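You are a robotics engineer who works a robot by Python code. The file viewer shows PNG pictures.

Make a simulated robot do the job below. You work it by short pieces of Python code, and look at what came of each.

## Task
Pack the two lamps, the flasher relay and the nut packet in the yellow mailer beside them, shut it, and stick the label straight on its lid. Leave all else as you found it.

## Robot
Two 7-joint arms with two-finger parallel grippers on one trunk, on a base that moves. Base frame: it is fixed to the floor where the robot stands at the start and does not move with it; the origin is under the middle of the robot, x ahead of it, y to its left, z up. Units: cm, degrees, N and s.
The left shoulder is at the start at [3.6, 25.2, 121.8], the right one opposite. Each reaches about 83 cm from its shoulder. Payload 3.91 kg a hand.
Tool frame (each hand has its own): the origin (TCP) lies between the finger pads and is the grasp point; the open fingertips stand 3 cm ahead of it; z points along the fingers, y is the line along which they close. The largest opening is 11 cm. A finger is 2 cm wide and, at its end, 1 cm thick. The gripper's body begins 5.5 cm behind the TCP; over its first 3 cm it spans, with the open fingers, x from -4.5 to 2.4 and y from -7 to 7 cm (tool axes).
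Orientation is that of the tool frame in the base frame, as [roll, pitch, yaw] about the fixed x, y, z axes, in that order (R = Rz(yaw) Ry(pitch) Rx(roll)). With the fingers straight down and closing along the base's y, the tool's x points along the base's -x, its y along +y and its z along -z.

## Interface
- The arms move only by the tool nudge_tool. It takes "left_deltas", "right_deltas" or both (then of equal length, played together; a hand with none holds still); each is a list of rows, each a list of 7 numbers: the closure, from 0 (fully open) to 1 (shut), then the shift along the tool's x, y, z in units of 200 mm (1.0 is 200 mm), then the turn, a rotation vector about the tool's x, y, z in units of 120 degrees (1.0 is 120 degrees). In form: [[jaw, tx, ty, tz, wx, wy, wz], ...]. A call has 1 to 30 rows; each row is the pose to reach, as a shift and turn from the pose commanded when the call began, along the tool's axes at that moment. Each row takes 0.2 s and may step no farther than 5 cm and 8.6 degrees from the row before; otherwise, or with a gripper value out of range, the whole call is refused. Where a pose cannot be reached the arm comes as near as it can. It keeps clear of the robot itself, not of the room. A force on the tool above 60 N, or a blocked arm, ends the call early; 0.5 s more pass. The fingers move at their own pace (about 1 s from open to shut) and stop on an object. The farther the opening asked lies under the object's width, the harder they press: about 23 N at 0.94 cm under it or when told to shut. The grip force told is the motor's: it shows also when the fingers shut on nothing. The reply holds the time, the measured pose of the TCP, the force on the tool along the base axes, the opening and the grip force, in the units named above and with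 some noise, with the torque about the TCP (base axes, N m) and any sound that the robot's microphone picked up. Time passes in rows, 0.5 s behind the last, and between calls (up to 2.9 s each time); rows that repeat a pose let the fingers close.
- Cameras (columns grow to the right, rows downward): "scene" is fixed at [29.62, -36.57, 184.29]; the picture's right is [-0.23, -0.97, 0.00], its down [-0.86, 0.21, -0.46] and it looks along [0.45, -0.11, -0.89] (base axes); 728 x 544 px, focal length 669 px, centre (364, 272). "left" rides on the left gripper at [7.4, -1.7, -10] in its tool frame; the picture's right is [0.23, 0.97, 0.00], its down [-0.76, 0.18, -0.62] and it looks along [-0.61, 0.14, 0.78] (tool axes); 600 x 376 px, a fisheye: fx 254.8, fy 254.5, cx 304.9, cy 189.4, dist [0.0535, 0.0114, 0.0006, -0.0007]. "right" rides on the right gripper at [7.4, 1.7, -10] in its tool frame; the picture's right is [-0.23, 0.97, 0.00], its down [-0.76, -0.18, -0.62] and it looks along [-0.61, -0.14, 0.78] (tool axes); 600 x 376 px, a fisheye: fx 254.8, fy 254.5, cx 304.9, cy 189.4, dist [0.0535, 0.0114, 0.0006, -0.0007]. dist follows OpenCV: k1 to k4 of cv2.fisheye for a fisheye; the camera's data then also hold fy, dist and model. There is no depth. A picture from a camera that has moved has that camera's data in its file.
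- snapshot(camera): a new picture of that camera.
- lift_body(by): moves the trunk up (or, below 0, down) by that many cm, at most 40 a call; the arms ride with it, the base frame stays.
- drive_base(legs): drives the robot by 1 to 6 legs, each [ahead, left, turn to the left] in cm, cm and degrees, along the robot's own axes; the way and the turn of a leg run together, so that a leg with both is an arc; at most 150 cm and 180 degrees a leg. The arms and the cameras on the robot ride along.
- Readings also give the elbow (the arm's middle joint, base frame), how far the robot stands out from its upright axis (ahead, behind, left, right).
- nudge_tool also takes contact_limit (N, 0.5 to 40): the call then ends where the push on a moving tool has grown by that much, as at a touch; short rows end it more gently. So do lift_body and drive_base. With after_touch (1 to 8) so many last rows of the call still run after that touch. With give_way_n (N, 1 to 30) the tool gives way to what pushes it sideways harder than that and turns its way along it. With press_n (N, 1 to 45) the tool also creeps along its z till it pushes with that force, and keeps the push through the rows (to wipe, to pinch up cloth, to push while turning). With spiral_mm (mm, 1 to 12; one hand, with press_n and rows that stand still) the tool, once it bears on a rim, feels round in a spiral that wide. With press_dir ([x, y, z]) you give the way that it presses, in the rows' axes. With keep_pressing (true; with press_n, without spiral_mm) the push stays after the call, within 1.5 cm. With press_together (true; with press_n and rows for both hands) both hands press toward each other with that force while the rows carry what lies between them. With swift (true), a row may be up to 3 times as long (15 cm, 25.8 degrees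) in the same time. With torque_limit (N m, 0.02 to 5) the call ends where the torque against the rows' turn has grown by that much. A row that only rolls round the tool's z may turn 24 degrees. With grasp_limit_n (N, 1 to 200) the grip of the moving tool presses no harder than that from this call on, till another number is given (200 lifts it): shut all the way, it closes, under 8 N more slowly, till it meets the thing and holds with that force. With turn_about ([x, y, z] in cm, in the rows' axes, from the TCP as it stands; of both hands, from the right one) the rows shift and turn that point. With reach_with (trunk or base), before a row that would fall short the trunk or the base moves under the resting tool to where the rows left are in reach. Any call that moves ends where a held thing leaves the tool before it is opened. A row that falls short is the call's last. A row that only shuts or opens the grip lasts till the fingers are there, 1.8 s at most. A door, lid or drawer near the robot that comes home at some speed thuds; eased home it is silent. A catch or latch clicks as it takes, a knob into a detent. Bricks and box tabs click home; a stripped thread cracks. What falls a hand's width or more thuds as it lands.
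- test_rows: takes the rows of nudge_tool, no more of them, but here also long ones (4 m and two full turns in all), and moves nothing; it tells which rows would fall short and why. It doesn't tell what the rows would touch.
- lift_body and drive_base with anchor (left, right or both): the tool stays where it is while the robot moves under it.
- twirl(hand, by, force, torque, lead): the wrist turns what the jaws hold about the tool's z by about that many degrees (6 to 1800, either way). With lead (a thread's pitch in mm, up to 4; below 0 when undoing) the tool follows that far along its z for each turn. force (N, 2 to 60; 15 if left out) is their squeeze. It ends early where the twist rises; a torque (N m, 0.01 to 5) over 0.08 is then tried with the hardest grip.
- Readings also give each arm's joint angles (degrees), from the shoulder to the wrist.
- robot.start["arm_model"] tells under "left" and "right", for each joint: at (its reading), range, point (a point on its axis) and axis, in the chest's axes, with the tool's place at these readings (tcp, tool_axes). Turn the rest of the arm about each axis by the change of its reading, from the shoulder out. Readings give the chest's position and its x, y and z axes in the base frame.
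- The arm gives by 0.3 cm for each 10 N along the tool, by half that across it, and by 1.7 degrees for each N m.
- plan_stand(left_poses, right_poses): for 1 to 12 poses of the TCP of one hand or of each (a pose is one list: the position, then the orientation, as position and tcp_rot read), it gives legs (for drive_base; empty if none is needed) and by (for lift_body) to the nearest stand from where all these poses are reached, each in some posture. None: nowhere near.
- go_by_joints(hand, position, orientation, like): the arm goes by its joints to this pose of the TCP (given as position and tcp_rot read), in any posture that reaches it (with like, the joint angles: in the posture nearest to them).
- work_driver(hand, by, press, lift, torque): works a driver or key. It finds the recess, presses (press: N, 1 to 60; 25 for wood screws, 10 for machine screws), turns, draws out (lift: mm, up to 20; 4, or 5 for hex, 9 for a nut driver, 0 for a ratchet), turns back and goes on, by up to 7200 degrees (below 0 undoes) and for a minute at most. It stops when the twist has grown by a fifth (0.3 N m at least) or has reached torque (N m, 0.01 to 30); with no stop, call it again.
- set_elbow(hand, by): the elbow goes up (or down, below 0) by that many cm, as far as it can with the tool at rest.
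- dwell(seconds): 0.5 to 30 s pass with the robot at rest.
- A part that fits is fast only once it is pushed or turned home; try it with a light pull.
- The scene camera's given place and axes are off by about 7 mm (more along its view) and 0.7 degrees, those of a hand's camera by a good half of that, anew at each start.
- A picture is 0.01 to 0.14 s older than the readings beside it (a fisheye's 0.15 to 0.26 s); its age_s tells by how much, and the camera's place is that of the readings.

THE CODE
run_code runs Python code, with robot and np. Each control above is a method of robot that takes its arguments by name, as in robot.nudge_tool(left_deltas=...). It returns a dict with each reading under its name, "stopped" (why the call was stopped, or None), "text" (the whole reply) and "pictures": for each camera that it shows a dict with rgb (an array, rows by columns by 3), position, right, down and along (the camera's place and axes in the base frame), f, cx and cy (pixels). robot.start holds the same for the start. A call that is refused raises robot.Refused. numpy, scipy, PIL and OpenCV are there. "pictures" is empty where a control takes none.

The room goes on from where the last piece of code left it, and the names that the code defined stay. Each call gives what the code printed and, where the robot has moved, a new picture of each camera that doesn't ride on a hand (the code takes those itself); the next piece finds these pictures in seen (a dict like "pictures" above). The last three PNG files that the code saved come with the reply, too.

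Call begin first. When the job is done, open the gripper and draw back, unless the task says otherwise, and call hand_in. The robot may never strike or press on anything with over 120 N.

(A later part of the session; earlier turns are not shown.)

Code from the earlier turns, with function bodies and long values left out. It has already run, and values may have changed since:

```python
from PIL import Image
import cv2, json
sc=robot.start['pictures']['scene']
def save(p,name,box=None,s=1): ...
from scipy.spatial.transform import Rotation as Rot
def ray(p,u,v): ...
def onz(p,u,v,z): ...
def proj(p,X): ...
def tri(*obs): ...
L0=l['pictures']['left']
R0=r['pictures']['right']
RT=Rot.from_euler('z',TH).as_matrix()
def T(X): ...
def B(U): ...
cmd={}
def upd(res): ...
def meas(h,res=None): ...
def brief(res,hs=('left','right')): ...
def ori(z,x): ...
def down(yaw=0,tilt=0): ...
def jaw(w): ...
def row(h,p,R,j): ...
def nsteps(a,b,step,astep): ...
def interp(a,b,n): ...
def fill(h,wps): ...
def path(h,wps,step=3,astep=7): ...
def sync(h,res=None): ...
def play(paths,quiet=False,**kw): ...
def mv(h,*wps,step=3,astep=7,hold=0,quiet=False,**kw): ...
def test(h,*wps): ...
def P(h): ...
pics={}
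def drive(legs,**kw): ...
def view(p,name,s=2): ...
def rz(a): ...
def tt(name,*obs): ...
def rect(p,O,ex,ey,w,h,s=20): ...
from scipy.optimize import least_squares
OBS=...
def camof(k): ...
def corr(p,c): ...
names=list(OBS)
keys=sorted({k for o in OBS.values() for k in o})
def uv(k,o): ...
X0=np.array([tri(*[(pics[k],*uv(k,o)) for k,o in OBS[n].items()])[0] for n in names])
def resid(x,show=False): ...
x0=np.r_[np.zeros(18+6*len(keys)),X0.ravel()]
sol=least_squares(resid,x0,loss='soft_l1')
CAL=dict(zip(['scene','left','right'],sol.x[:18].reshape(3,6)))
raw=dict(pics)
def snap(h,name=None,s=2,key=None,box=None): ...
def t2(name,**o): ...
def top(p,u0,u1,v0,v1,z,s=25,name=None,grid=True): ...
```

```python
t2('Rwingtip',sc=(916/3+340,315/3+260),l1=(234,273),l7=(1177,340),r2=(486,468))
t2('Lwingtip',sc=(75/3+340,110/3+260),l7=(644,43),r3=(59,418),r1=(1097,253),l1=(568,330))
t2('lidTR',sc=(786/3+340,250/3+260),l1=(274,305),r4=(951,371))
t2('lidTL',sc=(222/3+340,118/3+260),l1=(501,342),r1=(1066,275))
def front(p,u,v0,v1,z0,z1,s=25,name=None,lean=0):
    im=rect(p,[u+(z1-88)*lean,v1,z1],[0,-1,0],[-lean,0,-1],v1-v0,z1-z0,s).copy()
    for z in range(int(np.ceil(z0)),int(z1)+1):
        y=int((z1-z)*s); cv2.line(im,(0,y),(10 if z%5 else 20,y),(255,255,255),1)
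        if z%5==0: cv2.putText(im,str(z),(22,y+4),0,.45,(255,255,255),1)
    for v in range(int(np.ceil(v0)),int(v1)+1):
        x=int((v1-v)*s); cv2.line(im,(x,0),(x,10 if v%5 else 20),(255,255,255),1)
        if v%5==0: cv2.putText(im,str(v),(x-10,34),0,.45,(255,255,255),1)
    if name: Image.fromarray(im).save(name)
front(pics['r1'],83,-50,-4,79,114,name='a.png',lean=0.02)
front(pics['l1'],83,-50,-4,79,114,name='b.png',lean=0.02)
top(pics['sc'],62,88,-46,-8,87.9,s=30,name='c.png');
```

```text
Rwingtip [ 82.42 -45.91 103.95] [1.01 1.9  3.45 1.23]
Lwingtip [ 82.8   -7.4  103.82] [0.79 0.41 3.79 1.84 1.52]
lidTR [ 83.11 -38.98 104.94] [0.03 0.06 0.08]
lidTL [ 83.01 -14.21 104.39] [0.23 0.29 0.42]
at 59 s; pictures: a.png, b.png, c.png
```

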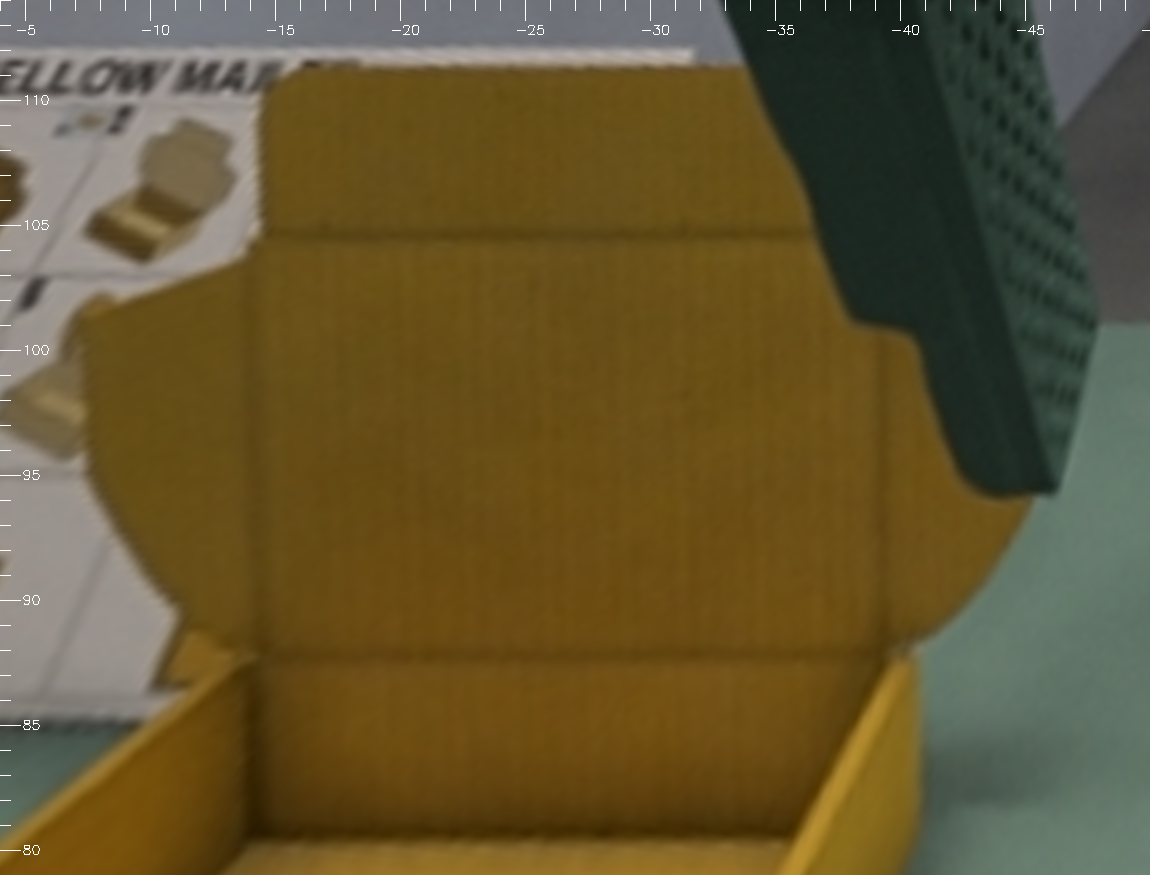

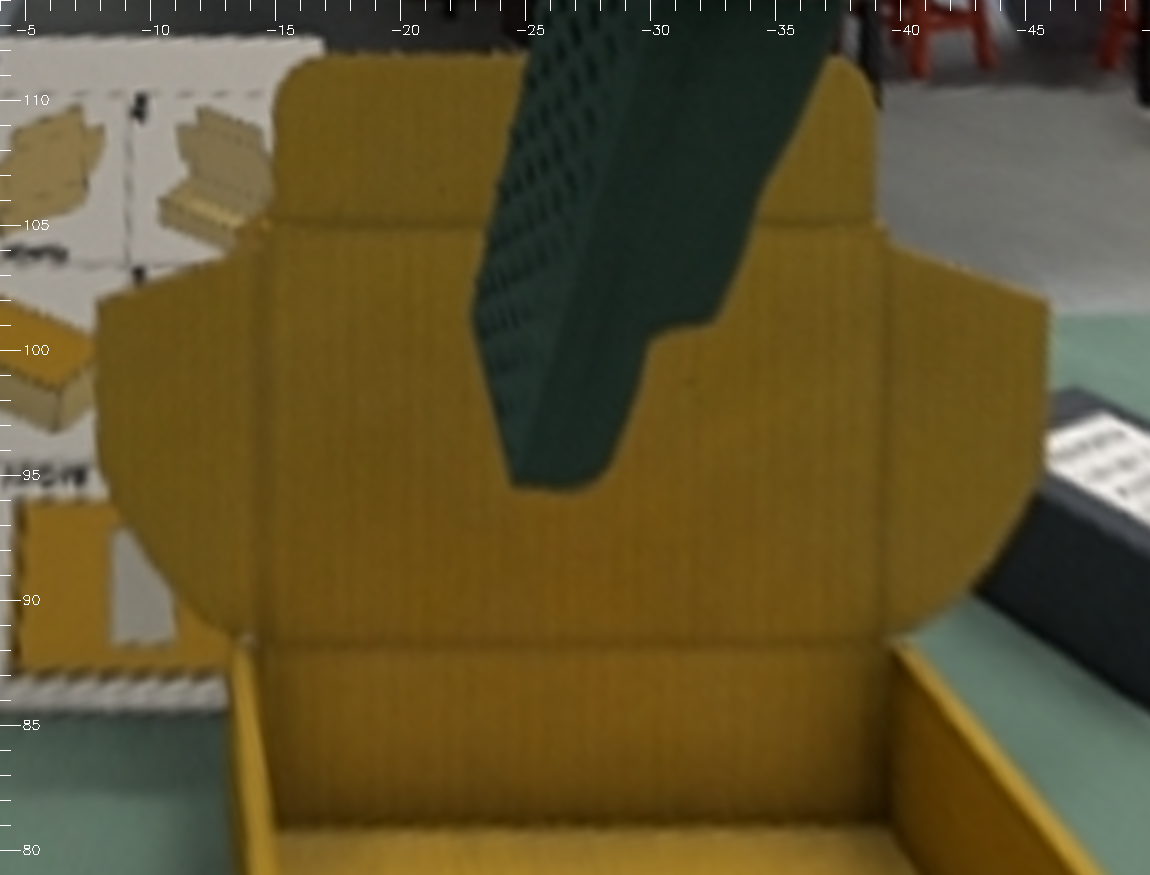

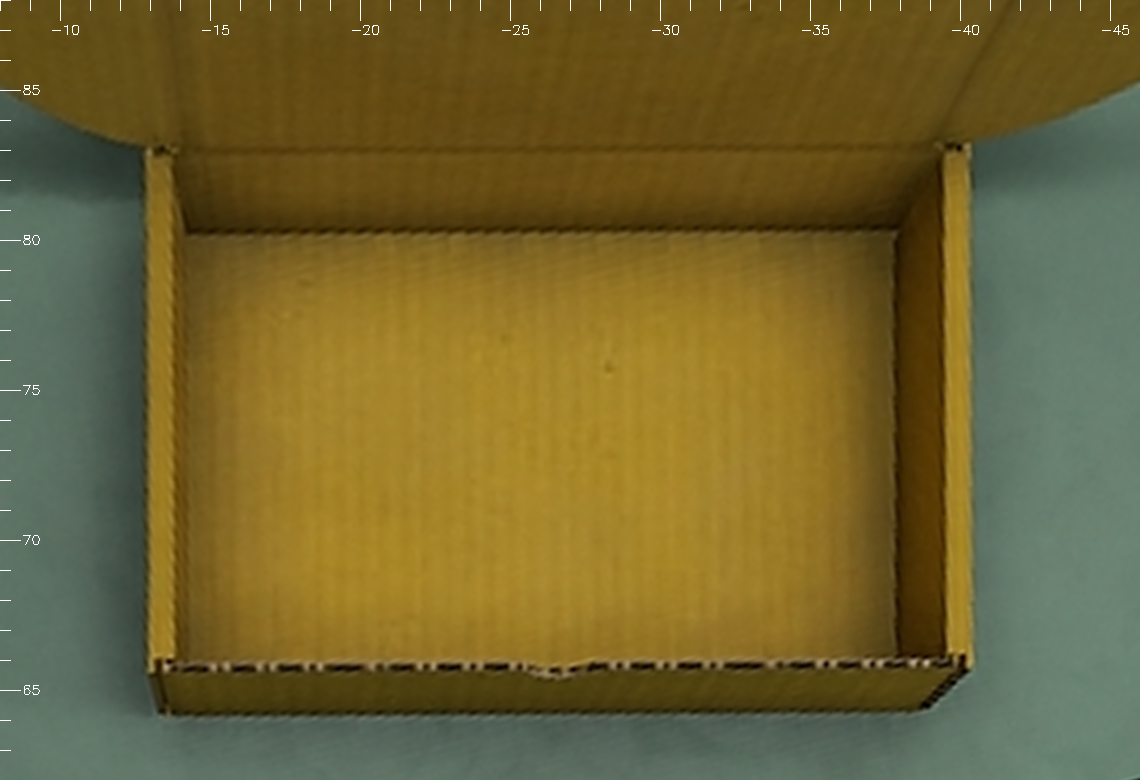

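```python
res=mv('right',([58,-60,115],down(20,0)),quiet=True)
res=mv('left',([62,8,100],down(-90,0),3.8),([78,8.3,92],down(-90,0)),hold=2)
p=snap('left','a.png',key='l10')
top(p,70,86,-5,20,82.2,s=40,name='b.png');
```

```text
left T [77.71  8.27 92.36] rotT [179.8   0.   90.2] F [ 0.33 -0.39 -0.1 ] open 3.74 grip 0.1 elbT [ 51.03  22.3  118.35] J [100.5, 47.8, -97.5, 79.9, 87.6, -76.9, -56.9]
  > left joints allow a turn about the tool's z of: [110.0, -230.0]
  > stops so far: 1
at 64 s; pictures: scene, a.png, b.png
```

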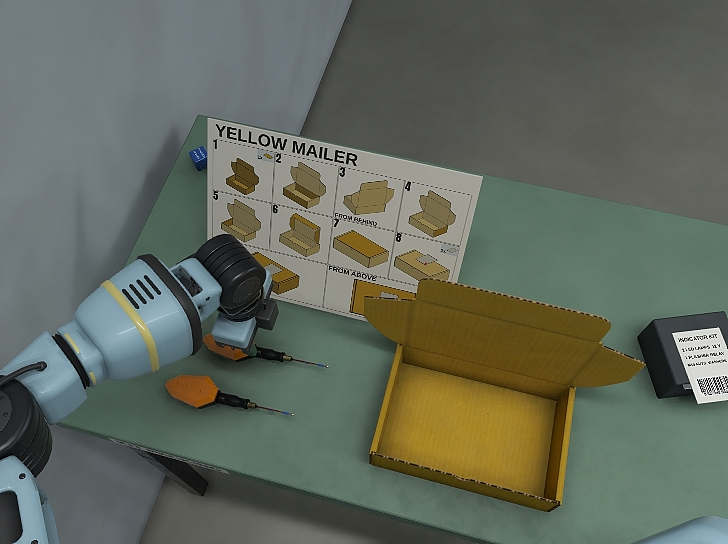

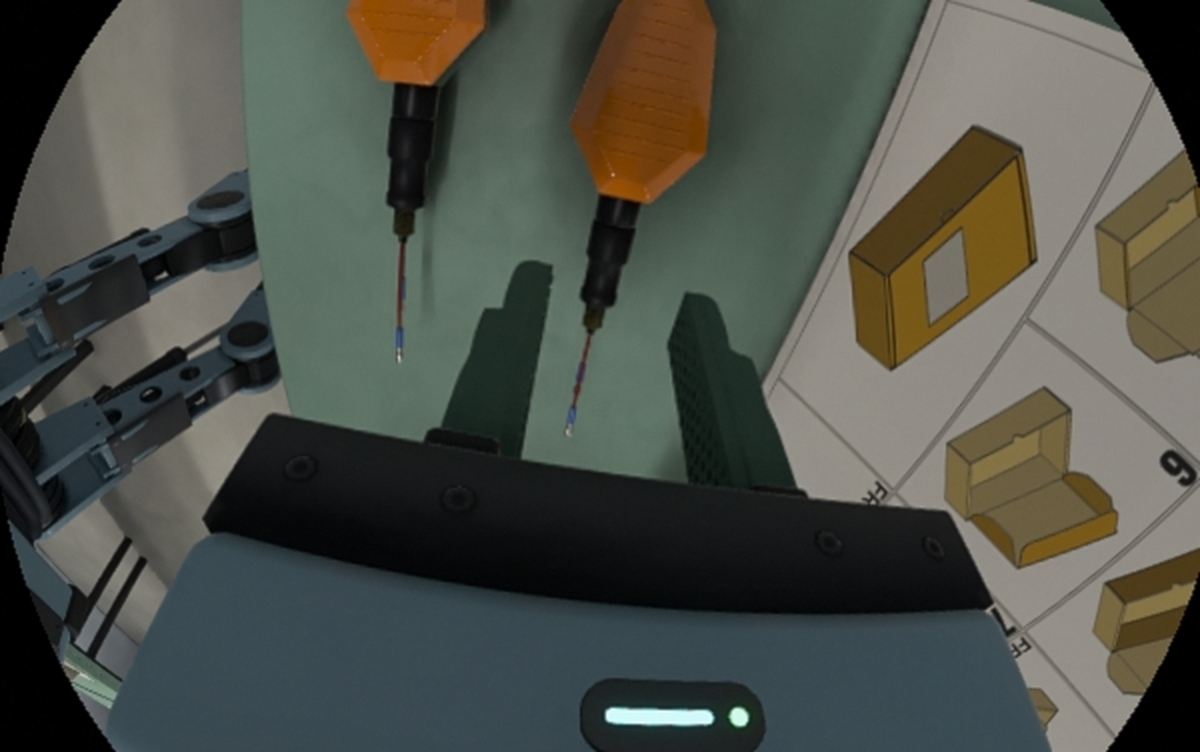

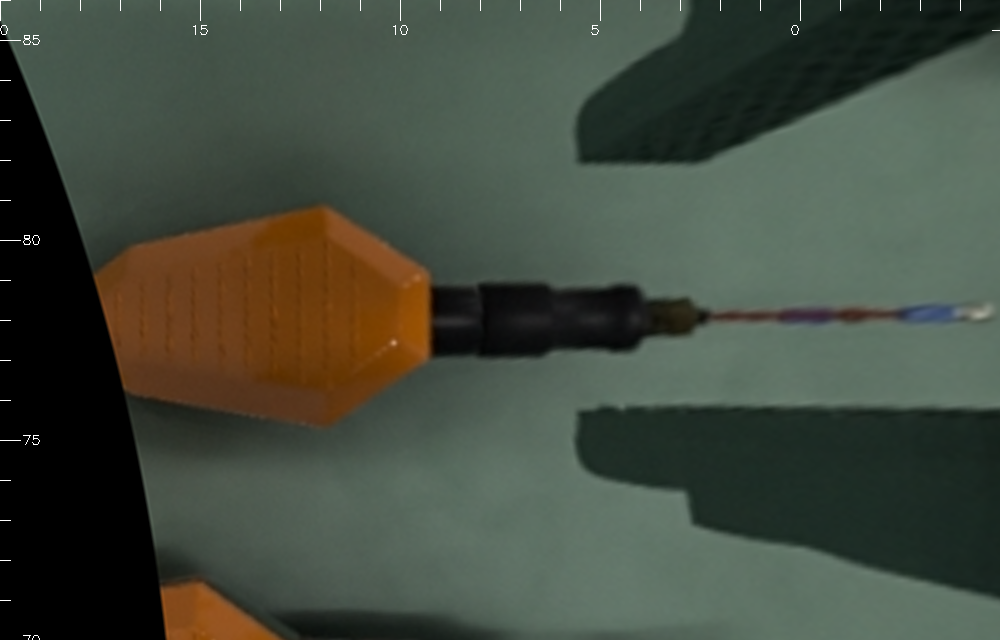

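```python
_play=play
def play(paths,quiet=False,**kw):
    res=_play(paths,quiet=quiet,**kw)
    for h in paths:
        if np.linalg.norm(res[h+'_contact_force'])<2.5: sync(h,res)
    return res
sync('left');sync('right')
def grip(h,w,quiet=False,**kw):
    p,R,_=cmd[h]; return play({h:[(p,R,jaw(w))]*2},quiet=quiet,**kw)
res=mv('left',([78.1,8.1,86],down(-90)),hold=1,quiet=True)
res=mv('left',([78.1,8.1,83.4],down(-90)),step=1,contact_limit=6)
if not res['bad']:
    grip('left',0)
    snap('left','a.png')
    res=mv('left',([78.1,8.1,86],down(-90)),step=1,quiet=True)
    res=mv('left',([74,8.1,97],down(-90)),hold=2)
    snap('left','b.png',key='l11')
```

```text
left T [77.92  8.04 83.35] rotT [-179.9    0.2   90.1] F [-0.01  0.22 -0.2 ] open 3.74 grip 0.1 elbT [ 52.01  19.88 114.19] J [92.3, 42.7, -99.7, 71.2, 85.8, -67.9, -59.5]
  > left joints allow a turn about the tool's z of: [110.0, -230.0]
  > stops so far: 1
left T [77.91  8.03 83.34] rotT [-179.9    0.2   90.1] F [ 1.17 -0.05  0.1 ] open 1.71 grip 23.3 elbT [ 52.01  19.88 114.19] J [92.3, 42.7, -99.6, 71.2, 85.8, -67.9, -59.5]
  > left joints allow a turn about the tool's z of: [110.0, -230.0]
  > stops so far: 1
left OFF by 9.28 0.2
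left T [77.42  7.94 88.37] rotT [-179.9    0.2   90.1] F [ 1.02  0.22 -0.3 ] open 0.0 grip 18.7 elbT [ 51.36  21.66 116.95] J [97.4, 46.4, -99.3, 78.5, 86.5, -72.6, -56.6]
STOPPED: stopped in row 3 (left hand): the held thing left the tool; the commanded pose is now the measured one
  > left joints allow a turn about the tool's z of: [110.0, -230.0]
  > stops so far: 1
  > stopped in row 3 (left hand): the held thing left the tool; the commanded pose is now the measured one
at 70 s; pictures: scene, a.png, b.png
```

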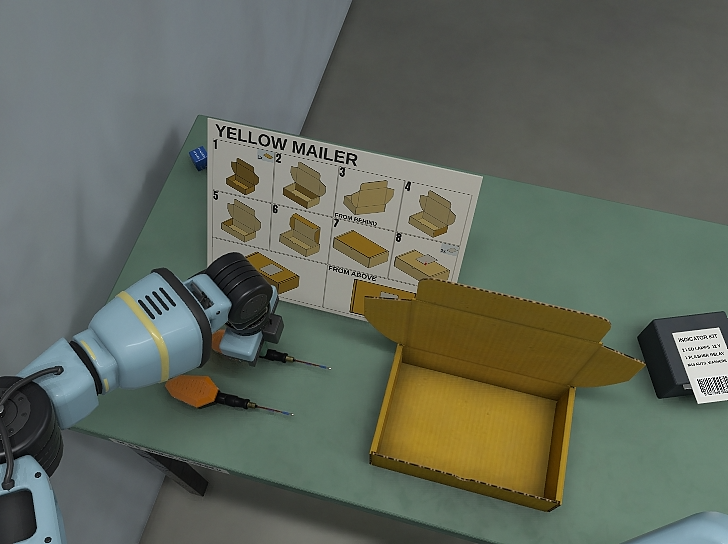

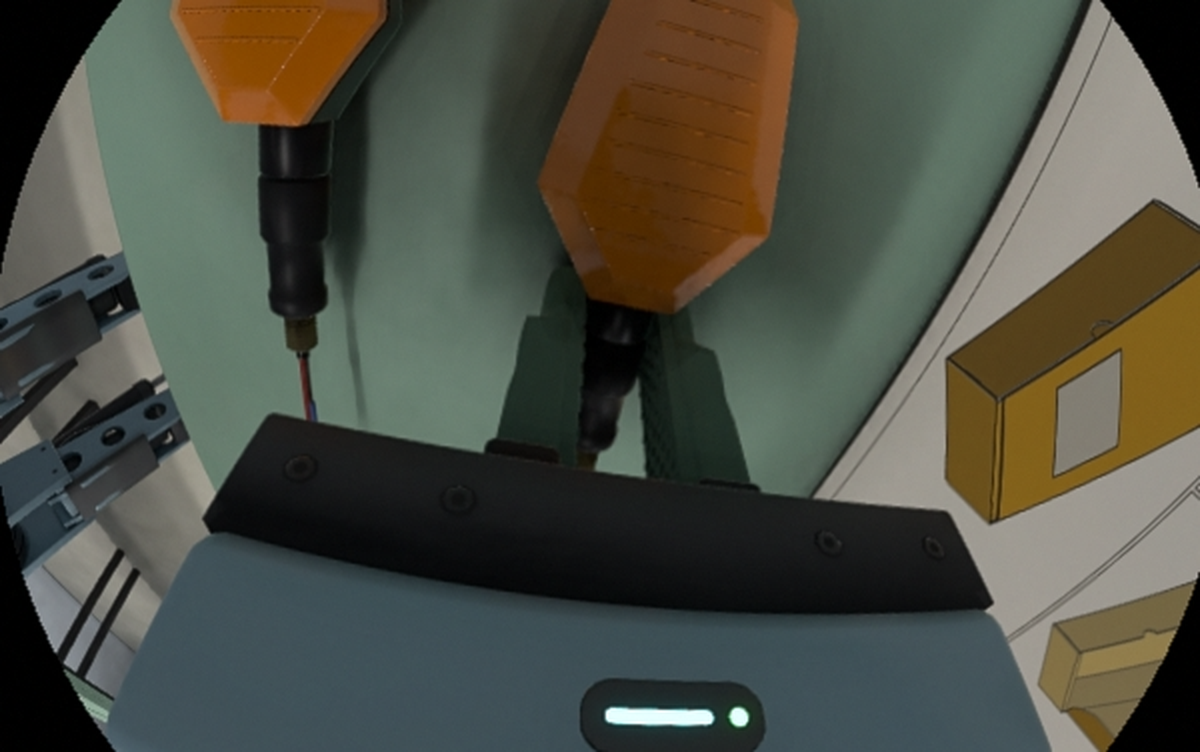

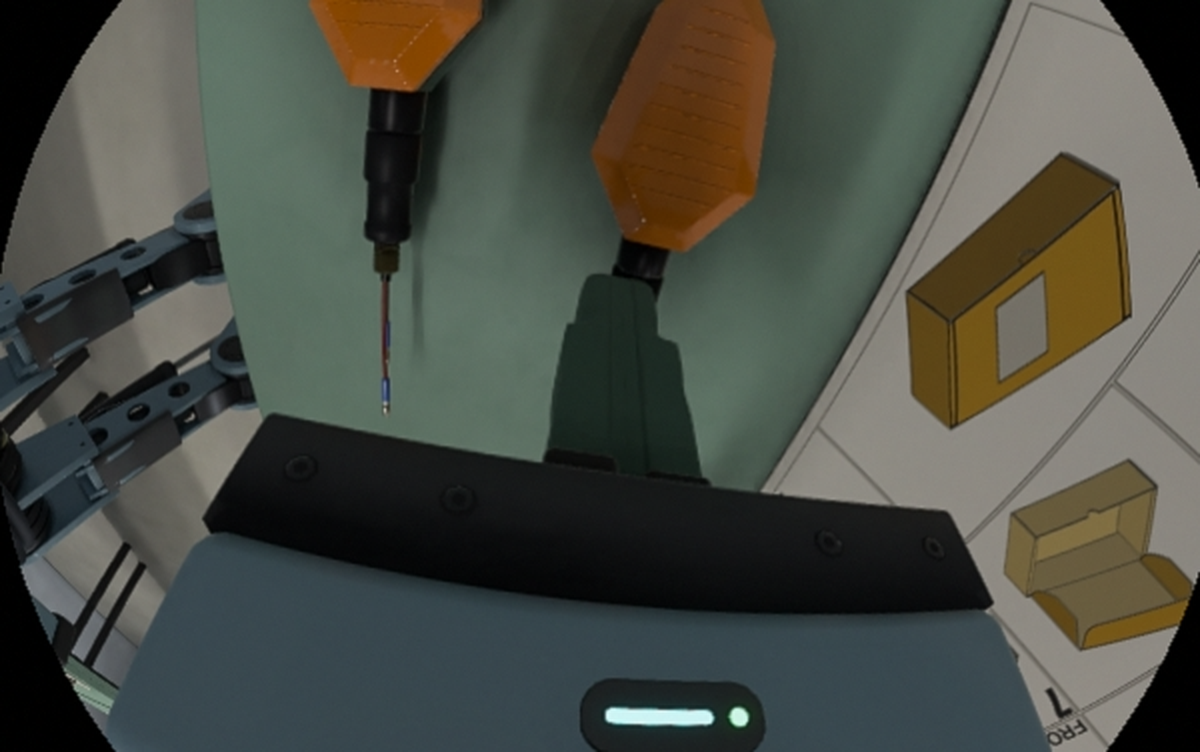

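```python
p=pics['l11'];pp,R=meas('left')
for q in [(1,0,3),(-1,0,3),(1,0,0),(1,0,2)]: print(q,proj(p,pp+R@np.array(q))*2)
res=mv('left',([78,11,92],down(-90),7.5),hold=3,quiet=True)
p=snap('left',key='l12')
top(p,70,86,-5,20,82.2,s=40,name='b.png');
res=mv('left',([66,11,92],down(-45,10),7.5),([64,11,88.5],down(0,35)),hold=3)
p=snap('left','a.png',key='l13')
```

```text
(1, 0, 3) [619.99 268.75]
(-1, 0, 3) [605.35 324.71]
(1, 0, 0) [622.36 323.01]
(1, 0, 2) [620.7  284.64]
left T [63.95 11.01 88.49] rotT [179.8  35.2 179.8] F [-0.94  0.06  0.4 ] open 7.52 grip 0.1 elbT [ 34.3   31.88 117.1 ] J [77.5, 80.0, -93.9, 127.5, 28.0, -50.8, 72.0]
  > left joints allow a turn about the tool's z of: [260.0, -100.0]
  > stops so far: 1
at 74 s; pictures: scene, b.png, a.png
```

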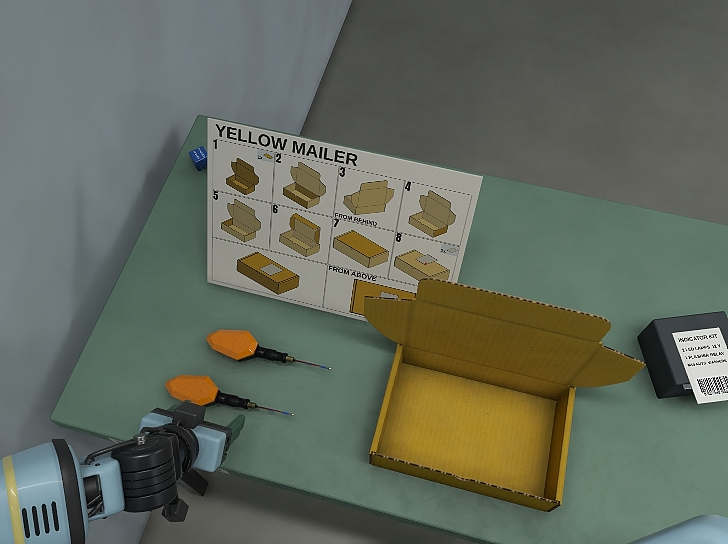

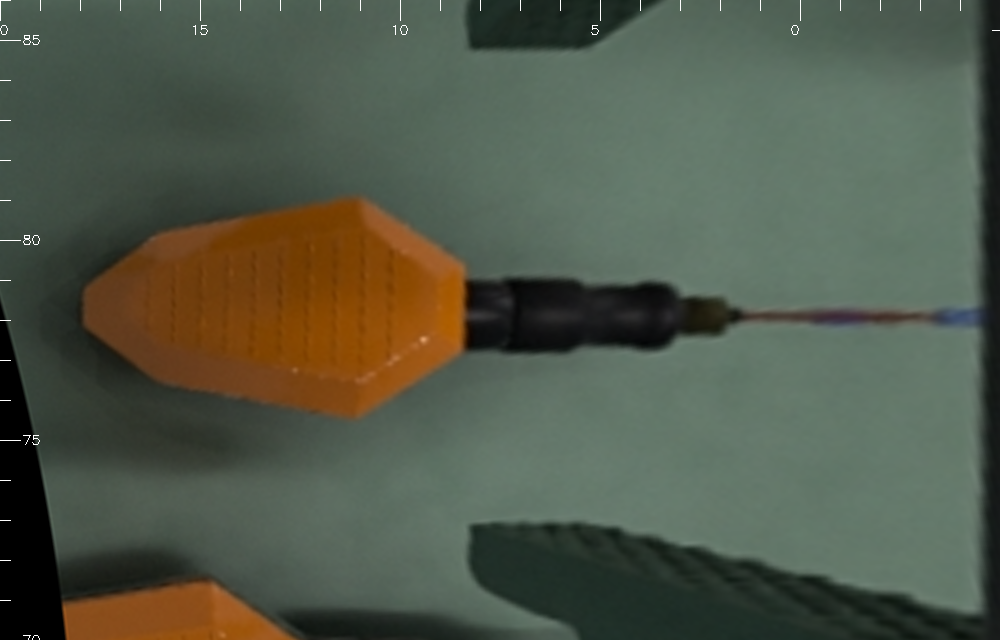

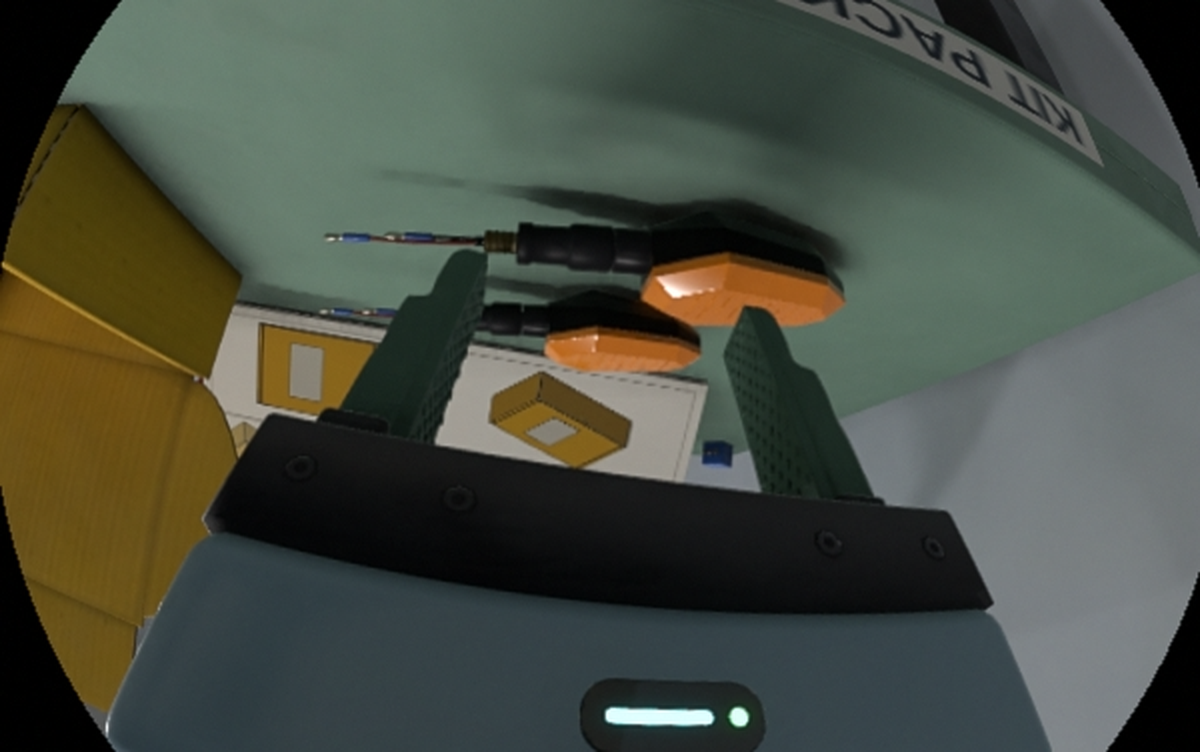

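```python
front(pics['l13'],69.1,-2,24,78,87,s=45,name='a.png')
t2('wide1',l13=(728,253),l7=(335,166))
```

```text
wide1 [66.52 14.98 83.03] [0.03 0.03]
at 74 s; pictures: a.png
```

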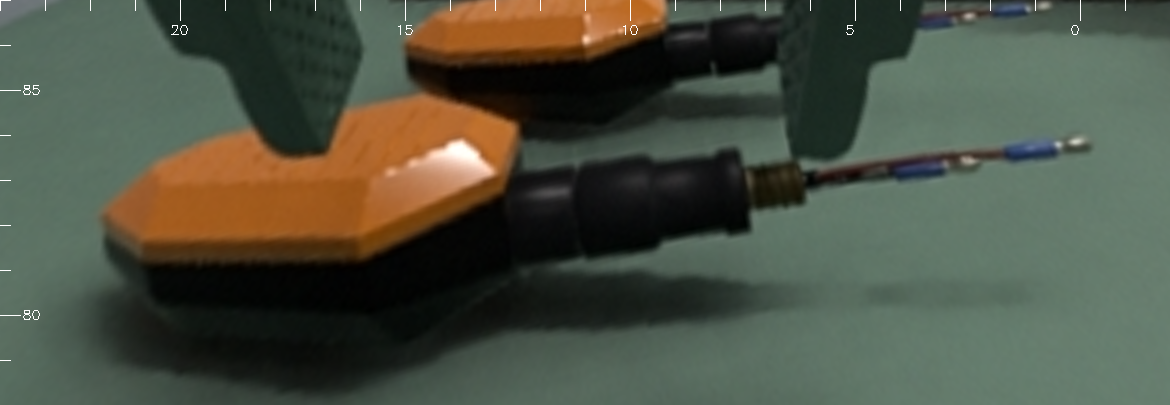

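```python
res=mv('left',([66,11,93],down(-45,10),7.2),([78.25,11.6,91],down(-90)),hold=2,quiet=True)
res=mv('left',([78.25,11.6,87.5],down(-90)),hold=1,quiet=True)
res=mv('left',([78.25,11.6,83.5],down(-90)),step=1,contact_limit=6)
if not res['bad']:
    grip('left',0)
    snap('left','a.png',key='l14')
    res=mv('left',([78.25,11.6,84.7],down(-90)),step=0.4,hold=2)
    snap('left','b.png',key='l15')
```

```text
left T [78.52 11.53 83.58] rotT [179.5   0.1  89.7] F [0.75 0.3  1.  ] open 7.21 grip 0.0 elbT [ 51.23  20.6  114.17] J [91.0, 44.7, -97.8, 67.7, 86.3, -67.7, -65.7]
  > left joints allow a turn about the tool's z of: [100.0, -230.0]
  > stops so far: 1
left T [78.38 11.58 83.48] rotT [179.5   0.2  89.7] F [-0.61 -0.34 -0.8 ] open 5.07 grip 23.1 elbT [ 51.    20.71 114.21] J [90.9, 44.8, -97.7, 67.9, 86.3, -67.7, -65.6]
  > left joints allow a turn about the tool's z of: [100.0, -230.0]
  > stops so far: 1
left T [78.25 11.59 84.78] rotT [-179.9    0.4   90.1] F [ 0.2   0.68 -0.4 ] open 5.07 grip 22.8 elbT [ 51.17  21.2  114.89] J [92.0, 45.7, -97.3, 69.4, 86.5, -69.5, -64.8]
  > left joints allow a turn about the tool's z of: [100.0, -230.0]
  > stops so far: 1
at 83 s; pictures: scene, a.png, b.png
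```

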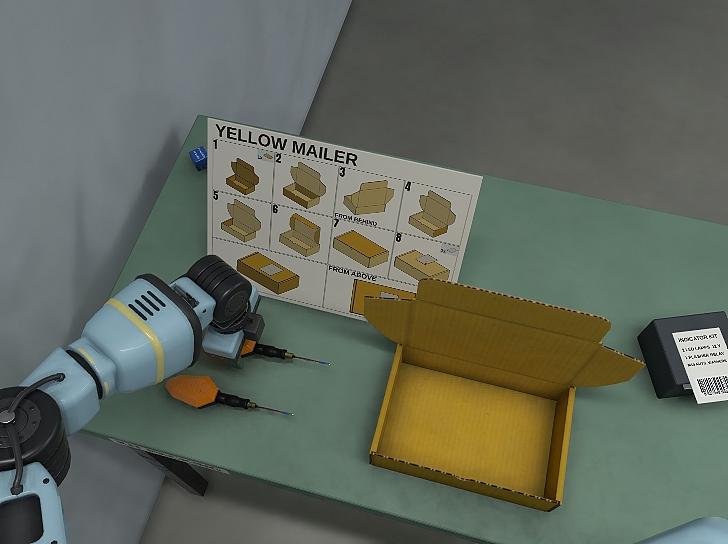

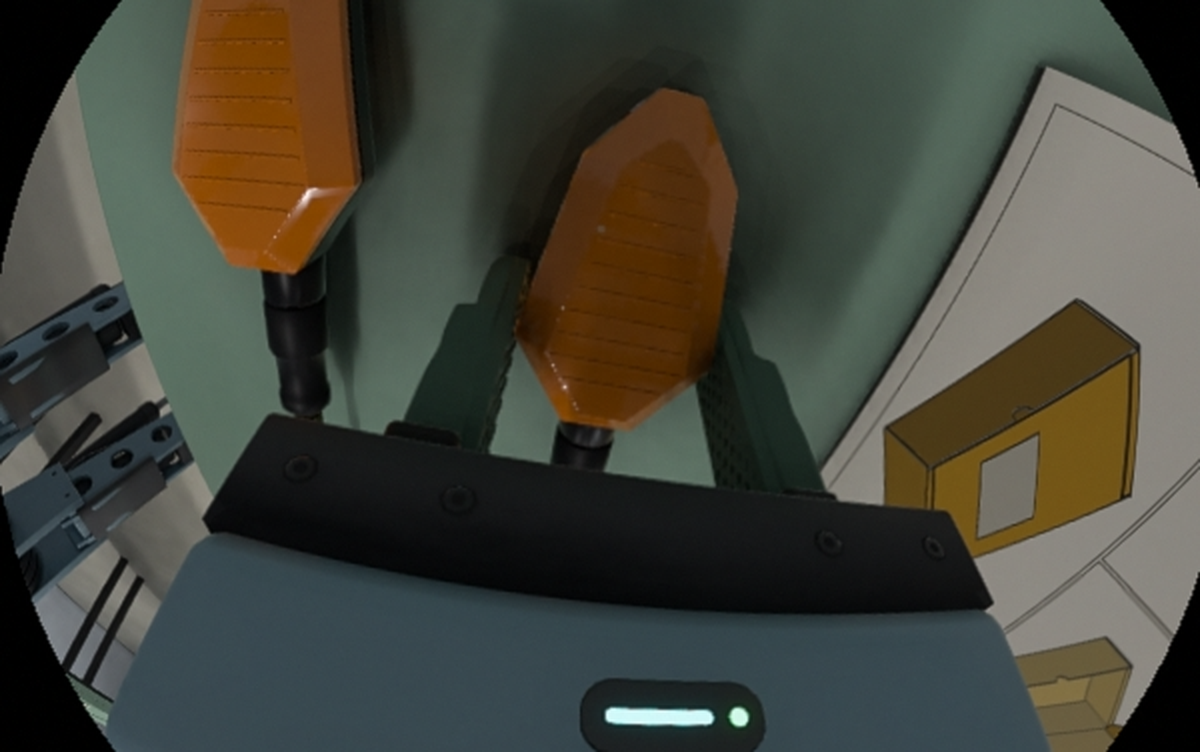

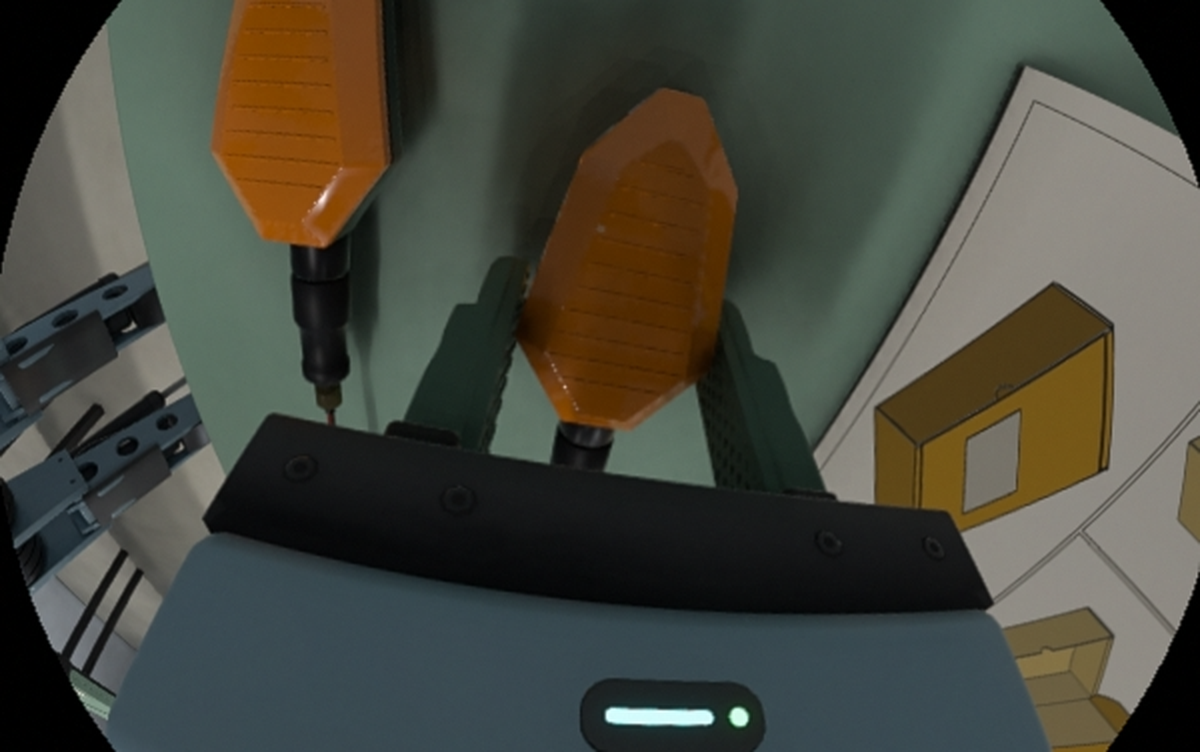

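```python
def tiltf(R,t): return RT@Rot.from_euler('y',-t,degrees=True).as_matrix()@RT.T@R
res=mv('left',([78.25,11.6,89],down(-90)),([73,11,95],),step=1.5,quiet=True)
if not res['bad']:
    res=mv('left',([73,-22.2,95],down(-90)),([76.5,-22.2,93],tiltf(down(-90),15)),step=2,astep=4,hold=2)
    snap('left','a.png',key='l16')
```

```text
left T [ 76.63 -22.21  92.84] rotT [165.   -0.3  90.2] F [-0.6  -0.78  0.  ] open 5.07 grip 22.8 elbT [ 59.28   5.06 117.6 ] J [101.4, 15.0, -100.0, 85.3, 70.4, -74.0, -14.8]
  > left joints allow a turn about the tool's z of: [160.0, -230.0]
  > stops so far: 1
at 90 s; pictures: scene, a.png
```

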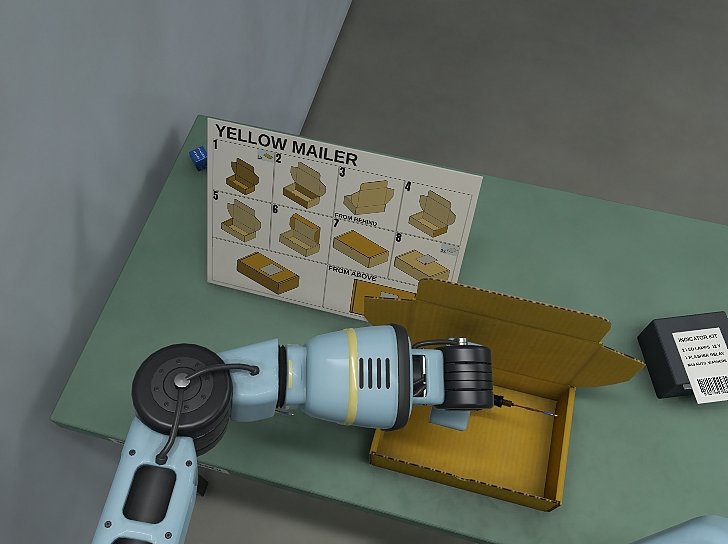

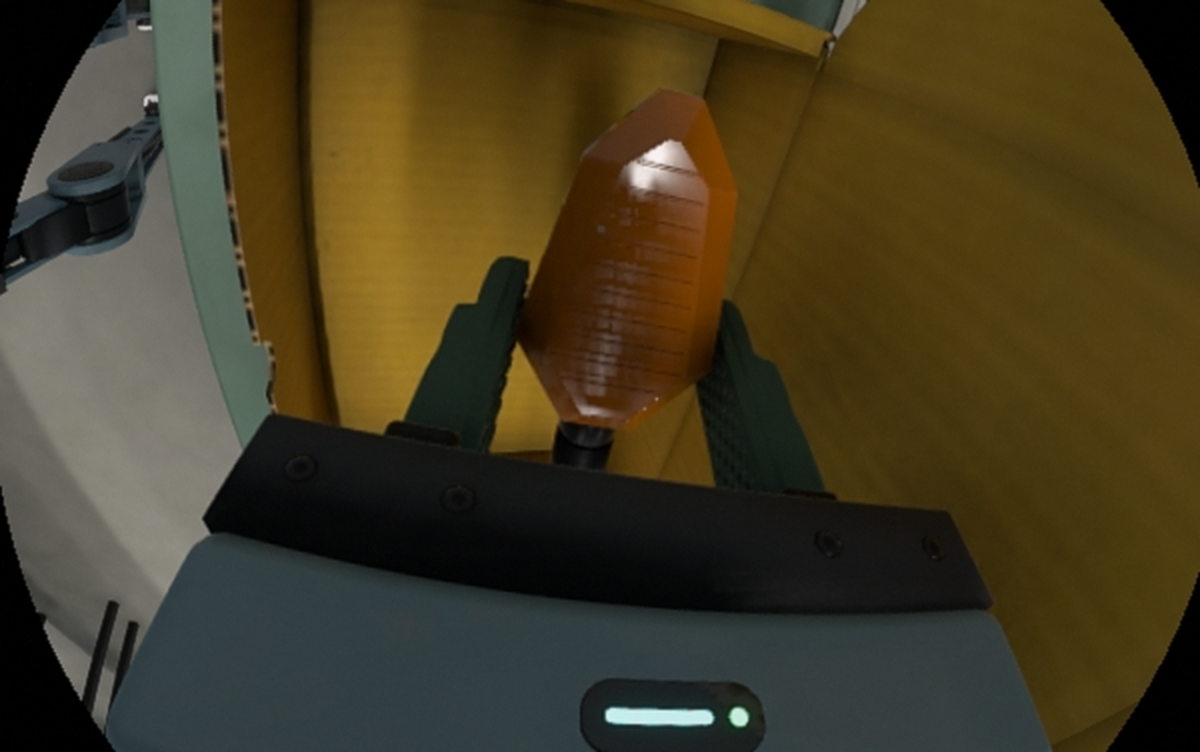

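```python
s1=corr(seen['scene'],CAL['scene']); print('wire end',T(onz(s1,555,415,93.2)))
Rt=tiltf(down(-90),15)
res=mv('left',([77.5,-22.2,87.5],Rt),step=1.5,contact_limit=5,quiet=True)
if not res['bad']:
    res=mv('left',([77.5,-22.2,84.4],Rt),step=0.5,contact_limit=2.5)
    snap('left','a.png')
```

```text
wire end [ 76.29 -36.85  93.2 ]
left T [ 77.51 -22.1   84.43] rotT [165.1  -0.3  90.2] F [ 0.54 -0.16 -1.5 ] open 5.07 grip 23.3 elbT [ 58.73   3.32 113.07] J [93.9, 11.8, -103.7, 75.9, 65.7, -66.2, -17.1]
  > left joints allow a turn about the tool's z of: [160.0, -230.0]
  > stops so far: 1
at 95 s; pictures: scene, a.png
```

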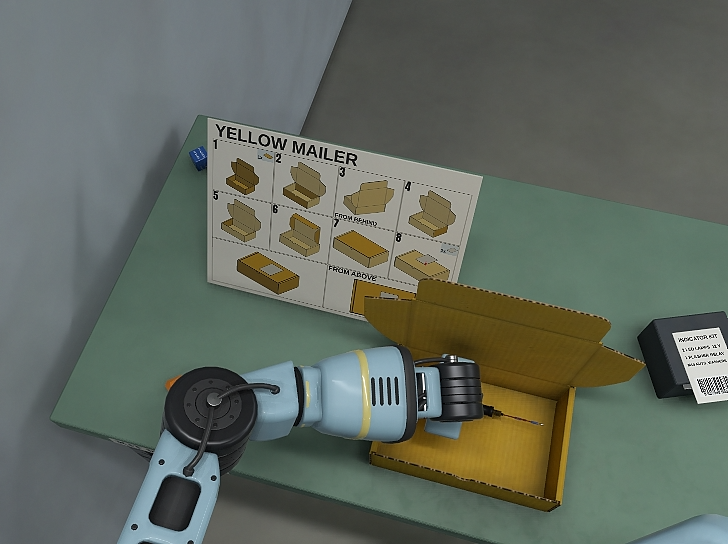

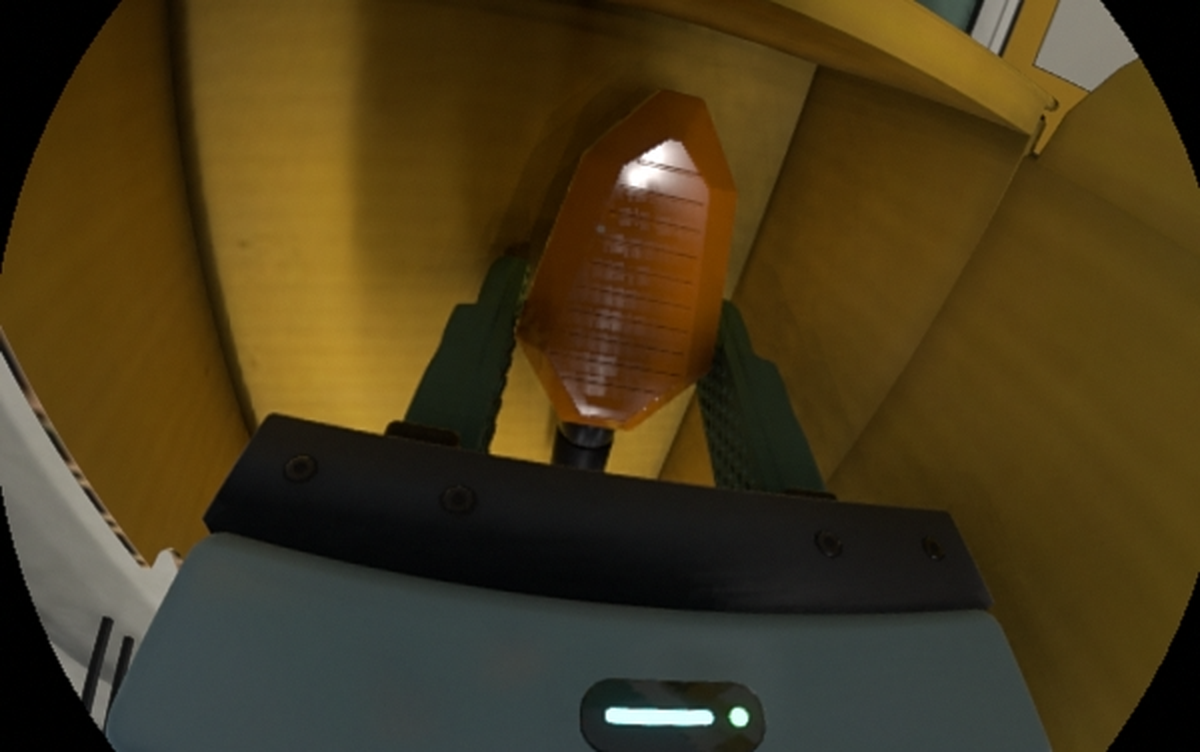

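```python
res=mv('left',([77.6,-22.2,84.25],Rt),step=0.3,contact_limit=2.5,quiet=True)
grip('left',6.2)
res=mv('left',([76.2,-22.2,89.5],Rt),step=1,quiet=True)
res=mv('left',([73,-22.2,96],down(-90)),hold=2,quiet=True)
p=snap('left','a.png',key='l17')
res=mv('left',([69.1,15.3,94],down(-90),7.2),([69.1,15.3,91],),hold=2)
p=snap('left',key='l18'); top(p,62,76,0,25,83,s=40,name='b.png');
```

```text
left T [ 77.55 -22.31  84.35] rotT [164.8   0.3  89.6] F [ 1.55 -0.75  1.5 ] open 6.18 grip 0.1 elbT [ 58.56   3.46 112.97] J [93.6, 11.9, -103.6, 75.6, 65.5, -65.5, -17.7]
  > left joints allow a turn about the tool's z of: [160.0, -230.0]
  > stops so far: 1
left T [68.79 15.08 91.05] rotT [180.   0.  90.] F [-0.31 -0.06  0.4 ] open 7.22 grip 0.1 elbT [ 42.69  28.68 118.67] J [98.8, 66.1, -99.1, 97.8, 84.2, -74.0, -57.0]
  > left joints allow a turn about the tool's z of: [110.0, -230.0]
  > stops so far: 1
at 102 s; pictures: scene, a.png, b.png
```

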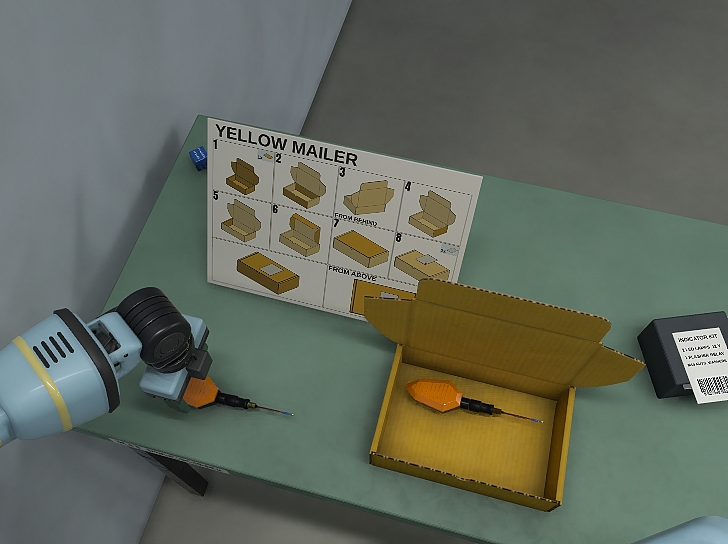

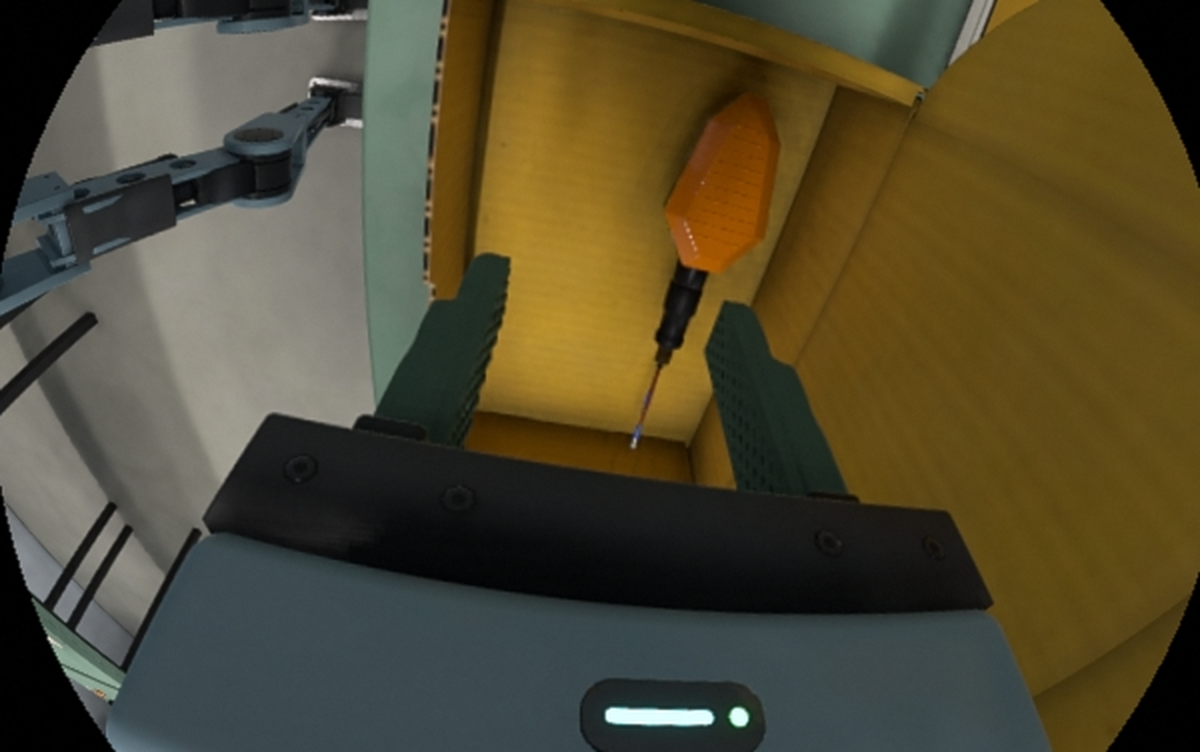

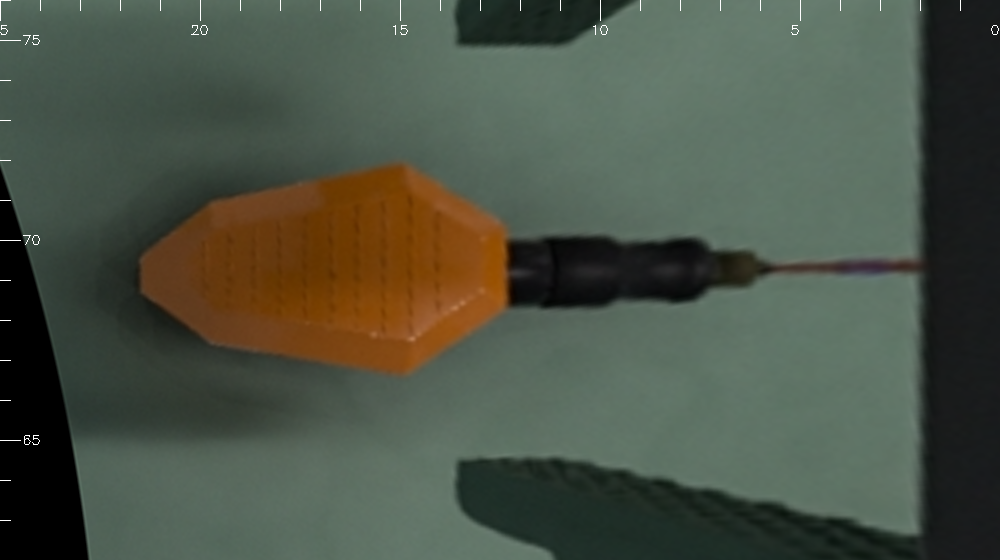

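```python
def scn(key=None):
    p=corr(robot.snapshot(camera='scene')['pictures']['scene'],CAL['scene'])
    if key: pics[key]=p
    return p
top(scn(),62,88,-46,-8,83.6,s=30,name='a.png')
res=mv('left',([69.25,15.2,87.5],down(-90)),hold=1,quiet=True)
res=mv('left',([69.25,15.2,83.5],down(-90)),step=1,contact_limit=6)
if not res['bad']:
    grip('left',0)
    res=mv('left',([69.25,15.2,85],down(-90)),step=0.4,hold=2)
    if not res['bad']:
        res=mv('left',([71,15,95],down(-90)),([71.3,-22.2,95],),step=2,hold=2)
    snap('left','b.png',key='l19')
```

```text
left T [69.39 15.28 83.33] rotT [180.   0.  90.] F [-1.36  0.4   0.3 ] open 7.22 grip 0.0 elbT [ 44.26  27.41 115.77] J [90.3, 61.3, -100.3, 89.8, 81.2, -65.2, -58.6]
  > left joints allow a turn about the tool's z of: [110.0, -230.0]
  > stops so far: 1
left T [69.4  15.27 83.34] rotT [180.   0.  90.] F [-0.22 -0.01  0.2 ] open 5.11 grip 23.2 elbT [ 44.26  27.41 115.77] J [90.3, 61.3, -100.3, 89.9, 81.1, -65.2, -58.5]
  > left joints allow a turn about the tool's z of: [110.0, -230.0]
  > stops so far: 1
left T [69.31 15.19 84.95] rotT [180.   0.  90.] F [-0.04 -0.14 -0.9 ] open 5.11 grip 23.1 elbT [ 44.    27.32 116.83] J [93.9, 62.6, -102.0, 92.4, 82.2, -66.5, -57.8]
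  > left joints allow a turn about the tool's z of: [110.0, -230.0]
  > stops so far: 1
left T [ 71.39 -22.25  94.93] rotT [180.    0.   90.1] F [ 0.47 -0.65 -1.  ] open 5.11 grip 23.0 elbT [ 58.95   5.87 118.22] J [101.9, 16.3, -95.8, 87.9, 85.1, -82.7, -17.6]
  > left joints allow a turn about the tool's z of: [150.0, -190.0]
  > stops so far: 1
at 113 s; pictures: scene, a.png, b.png
```

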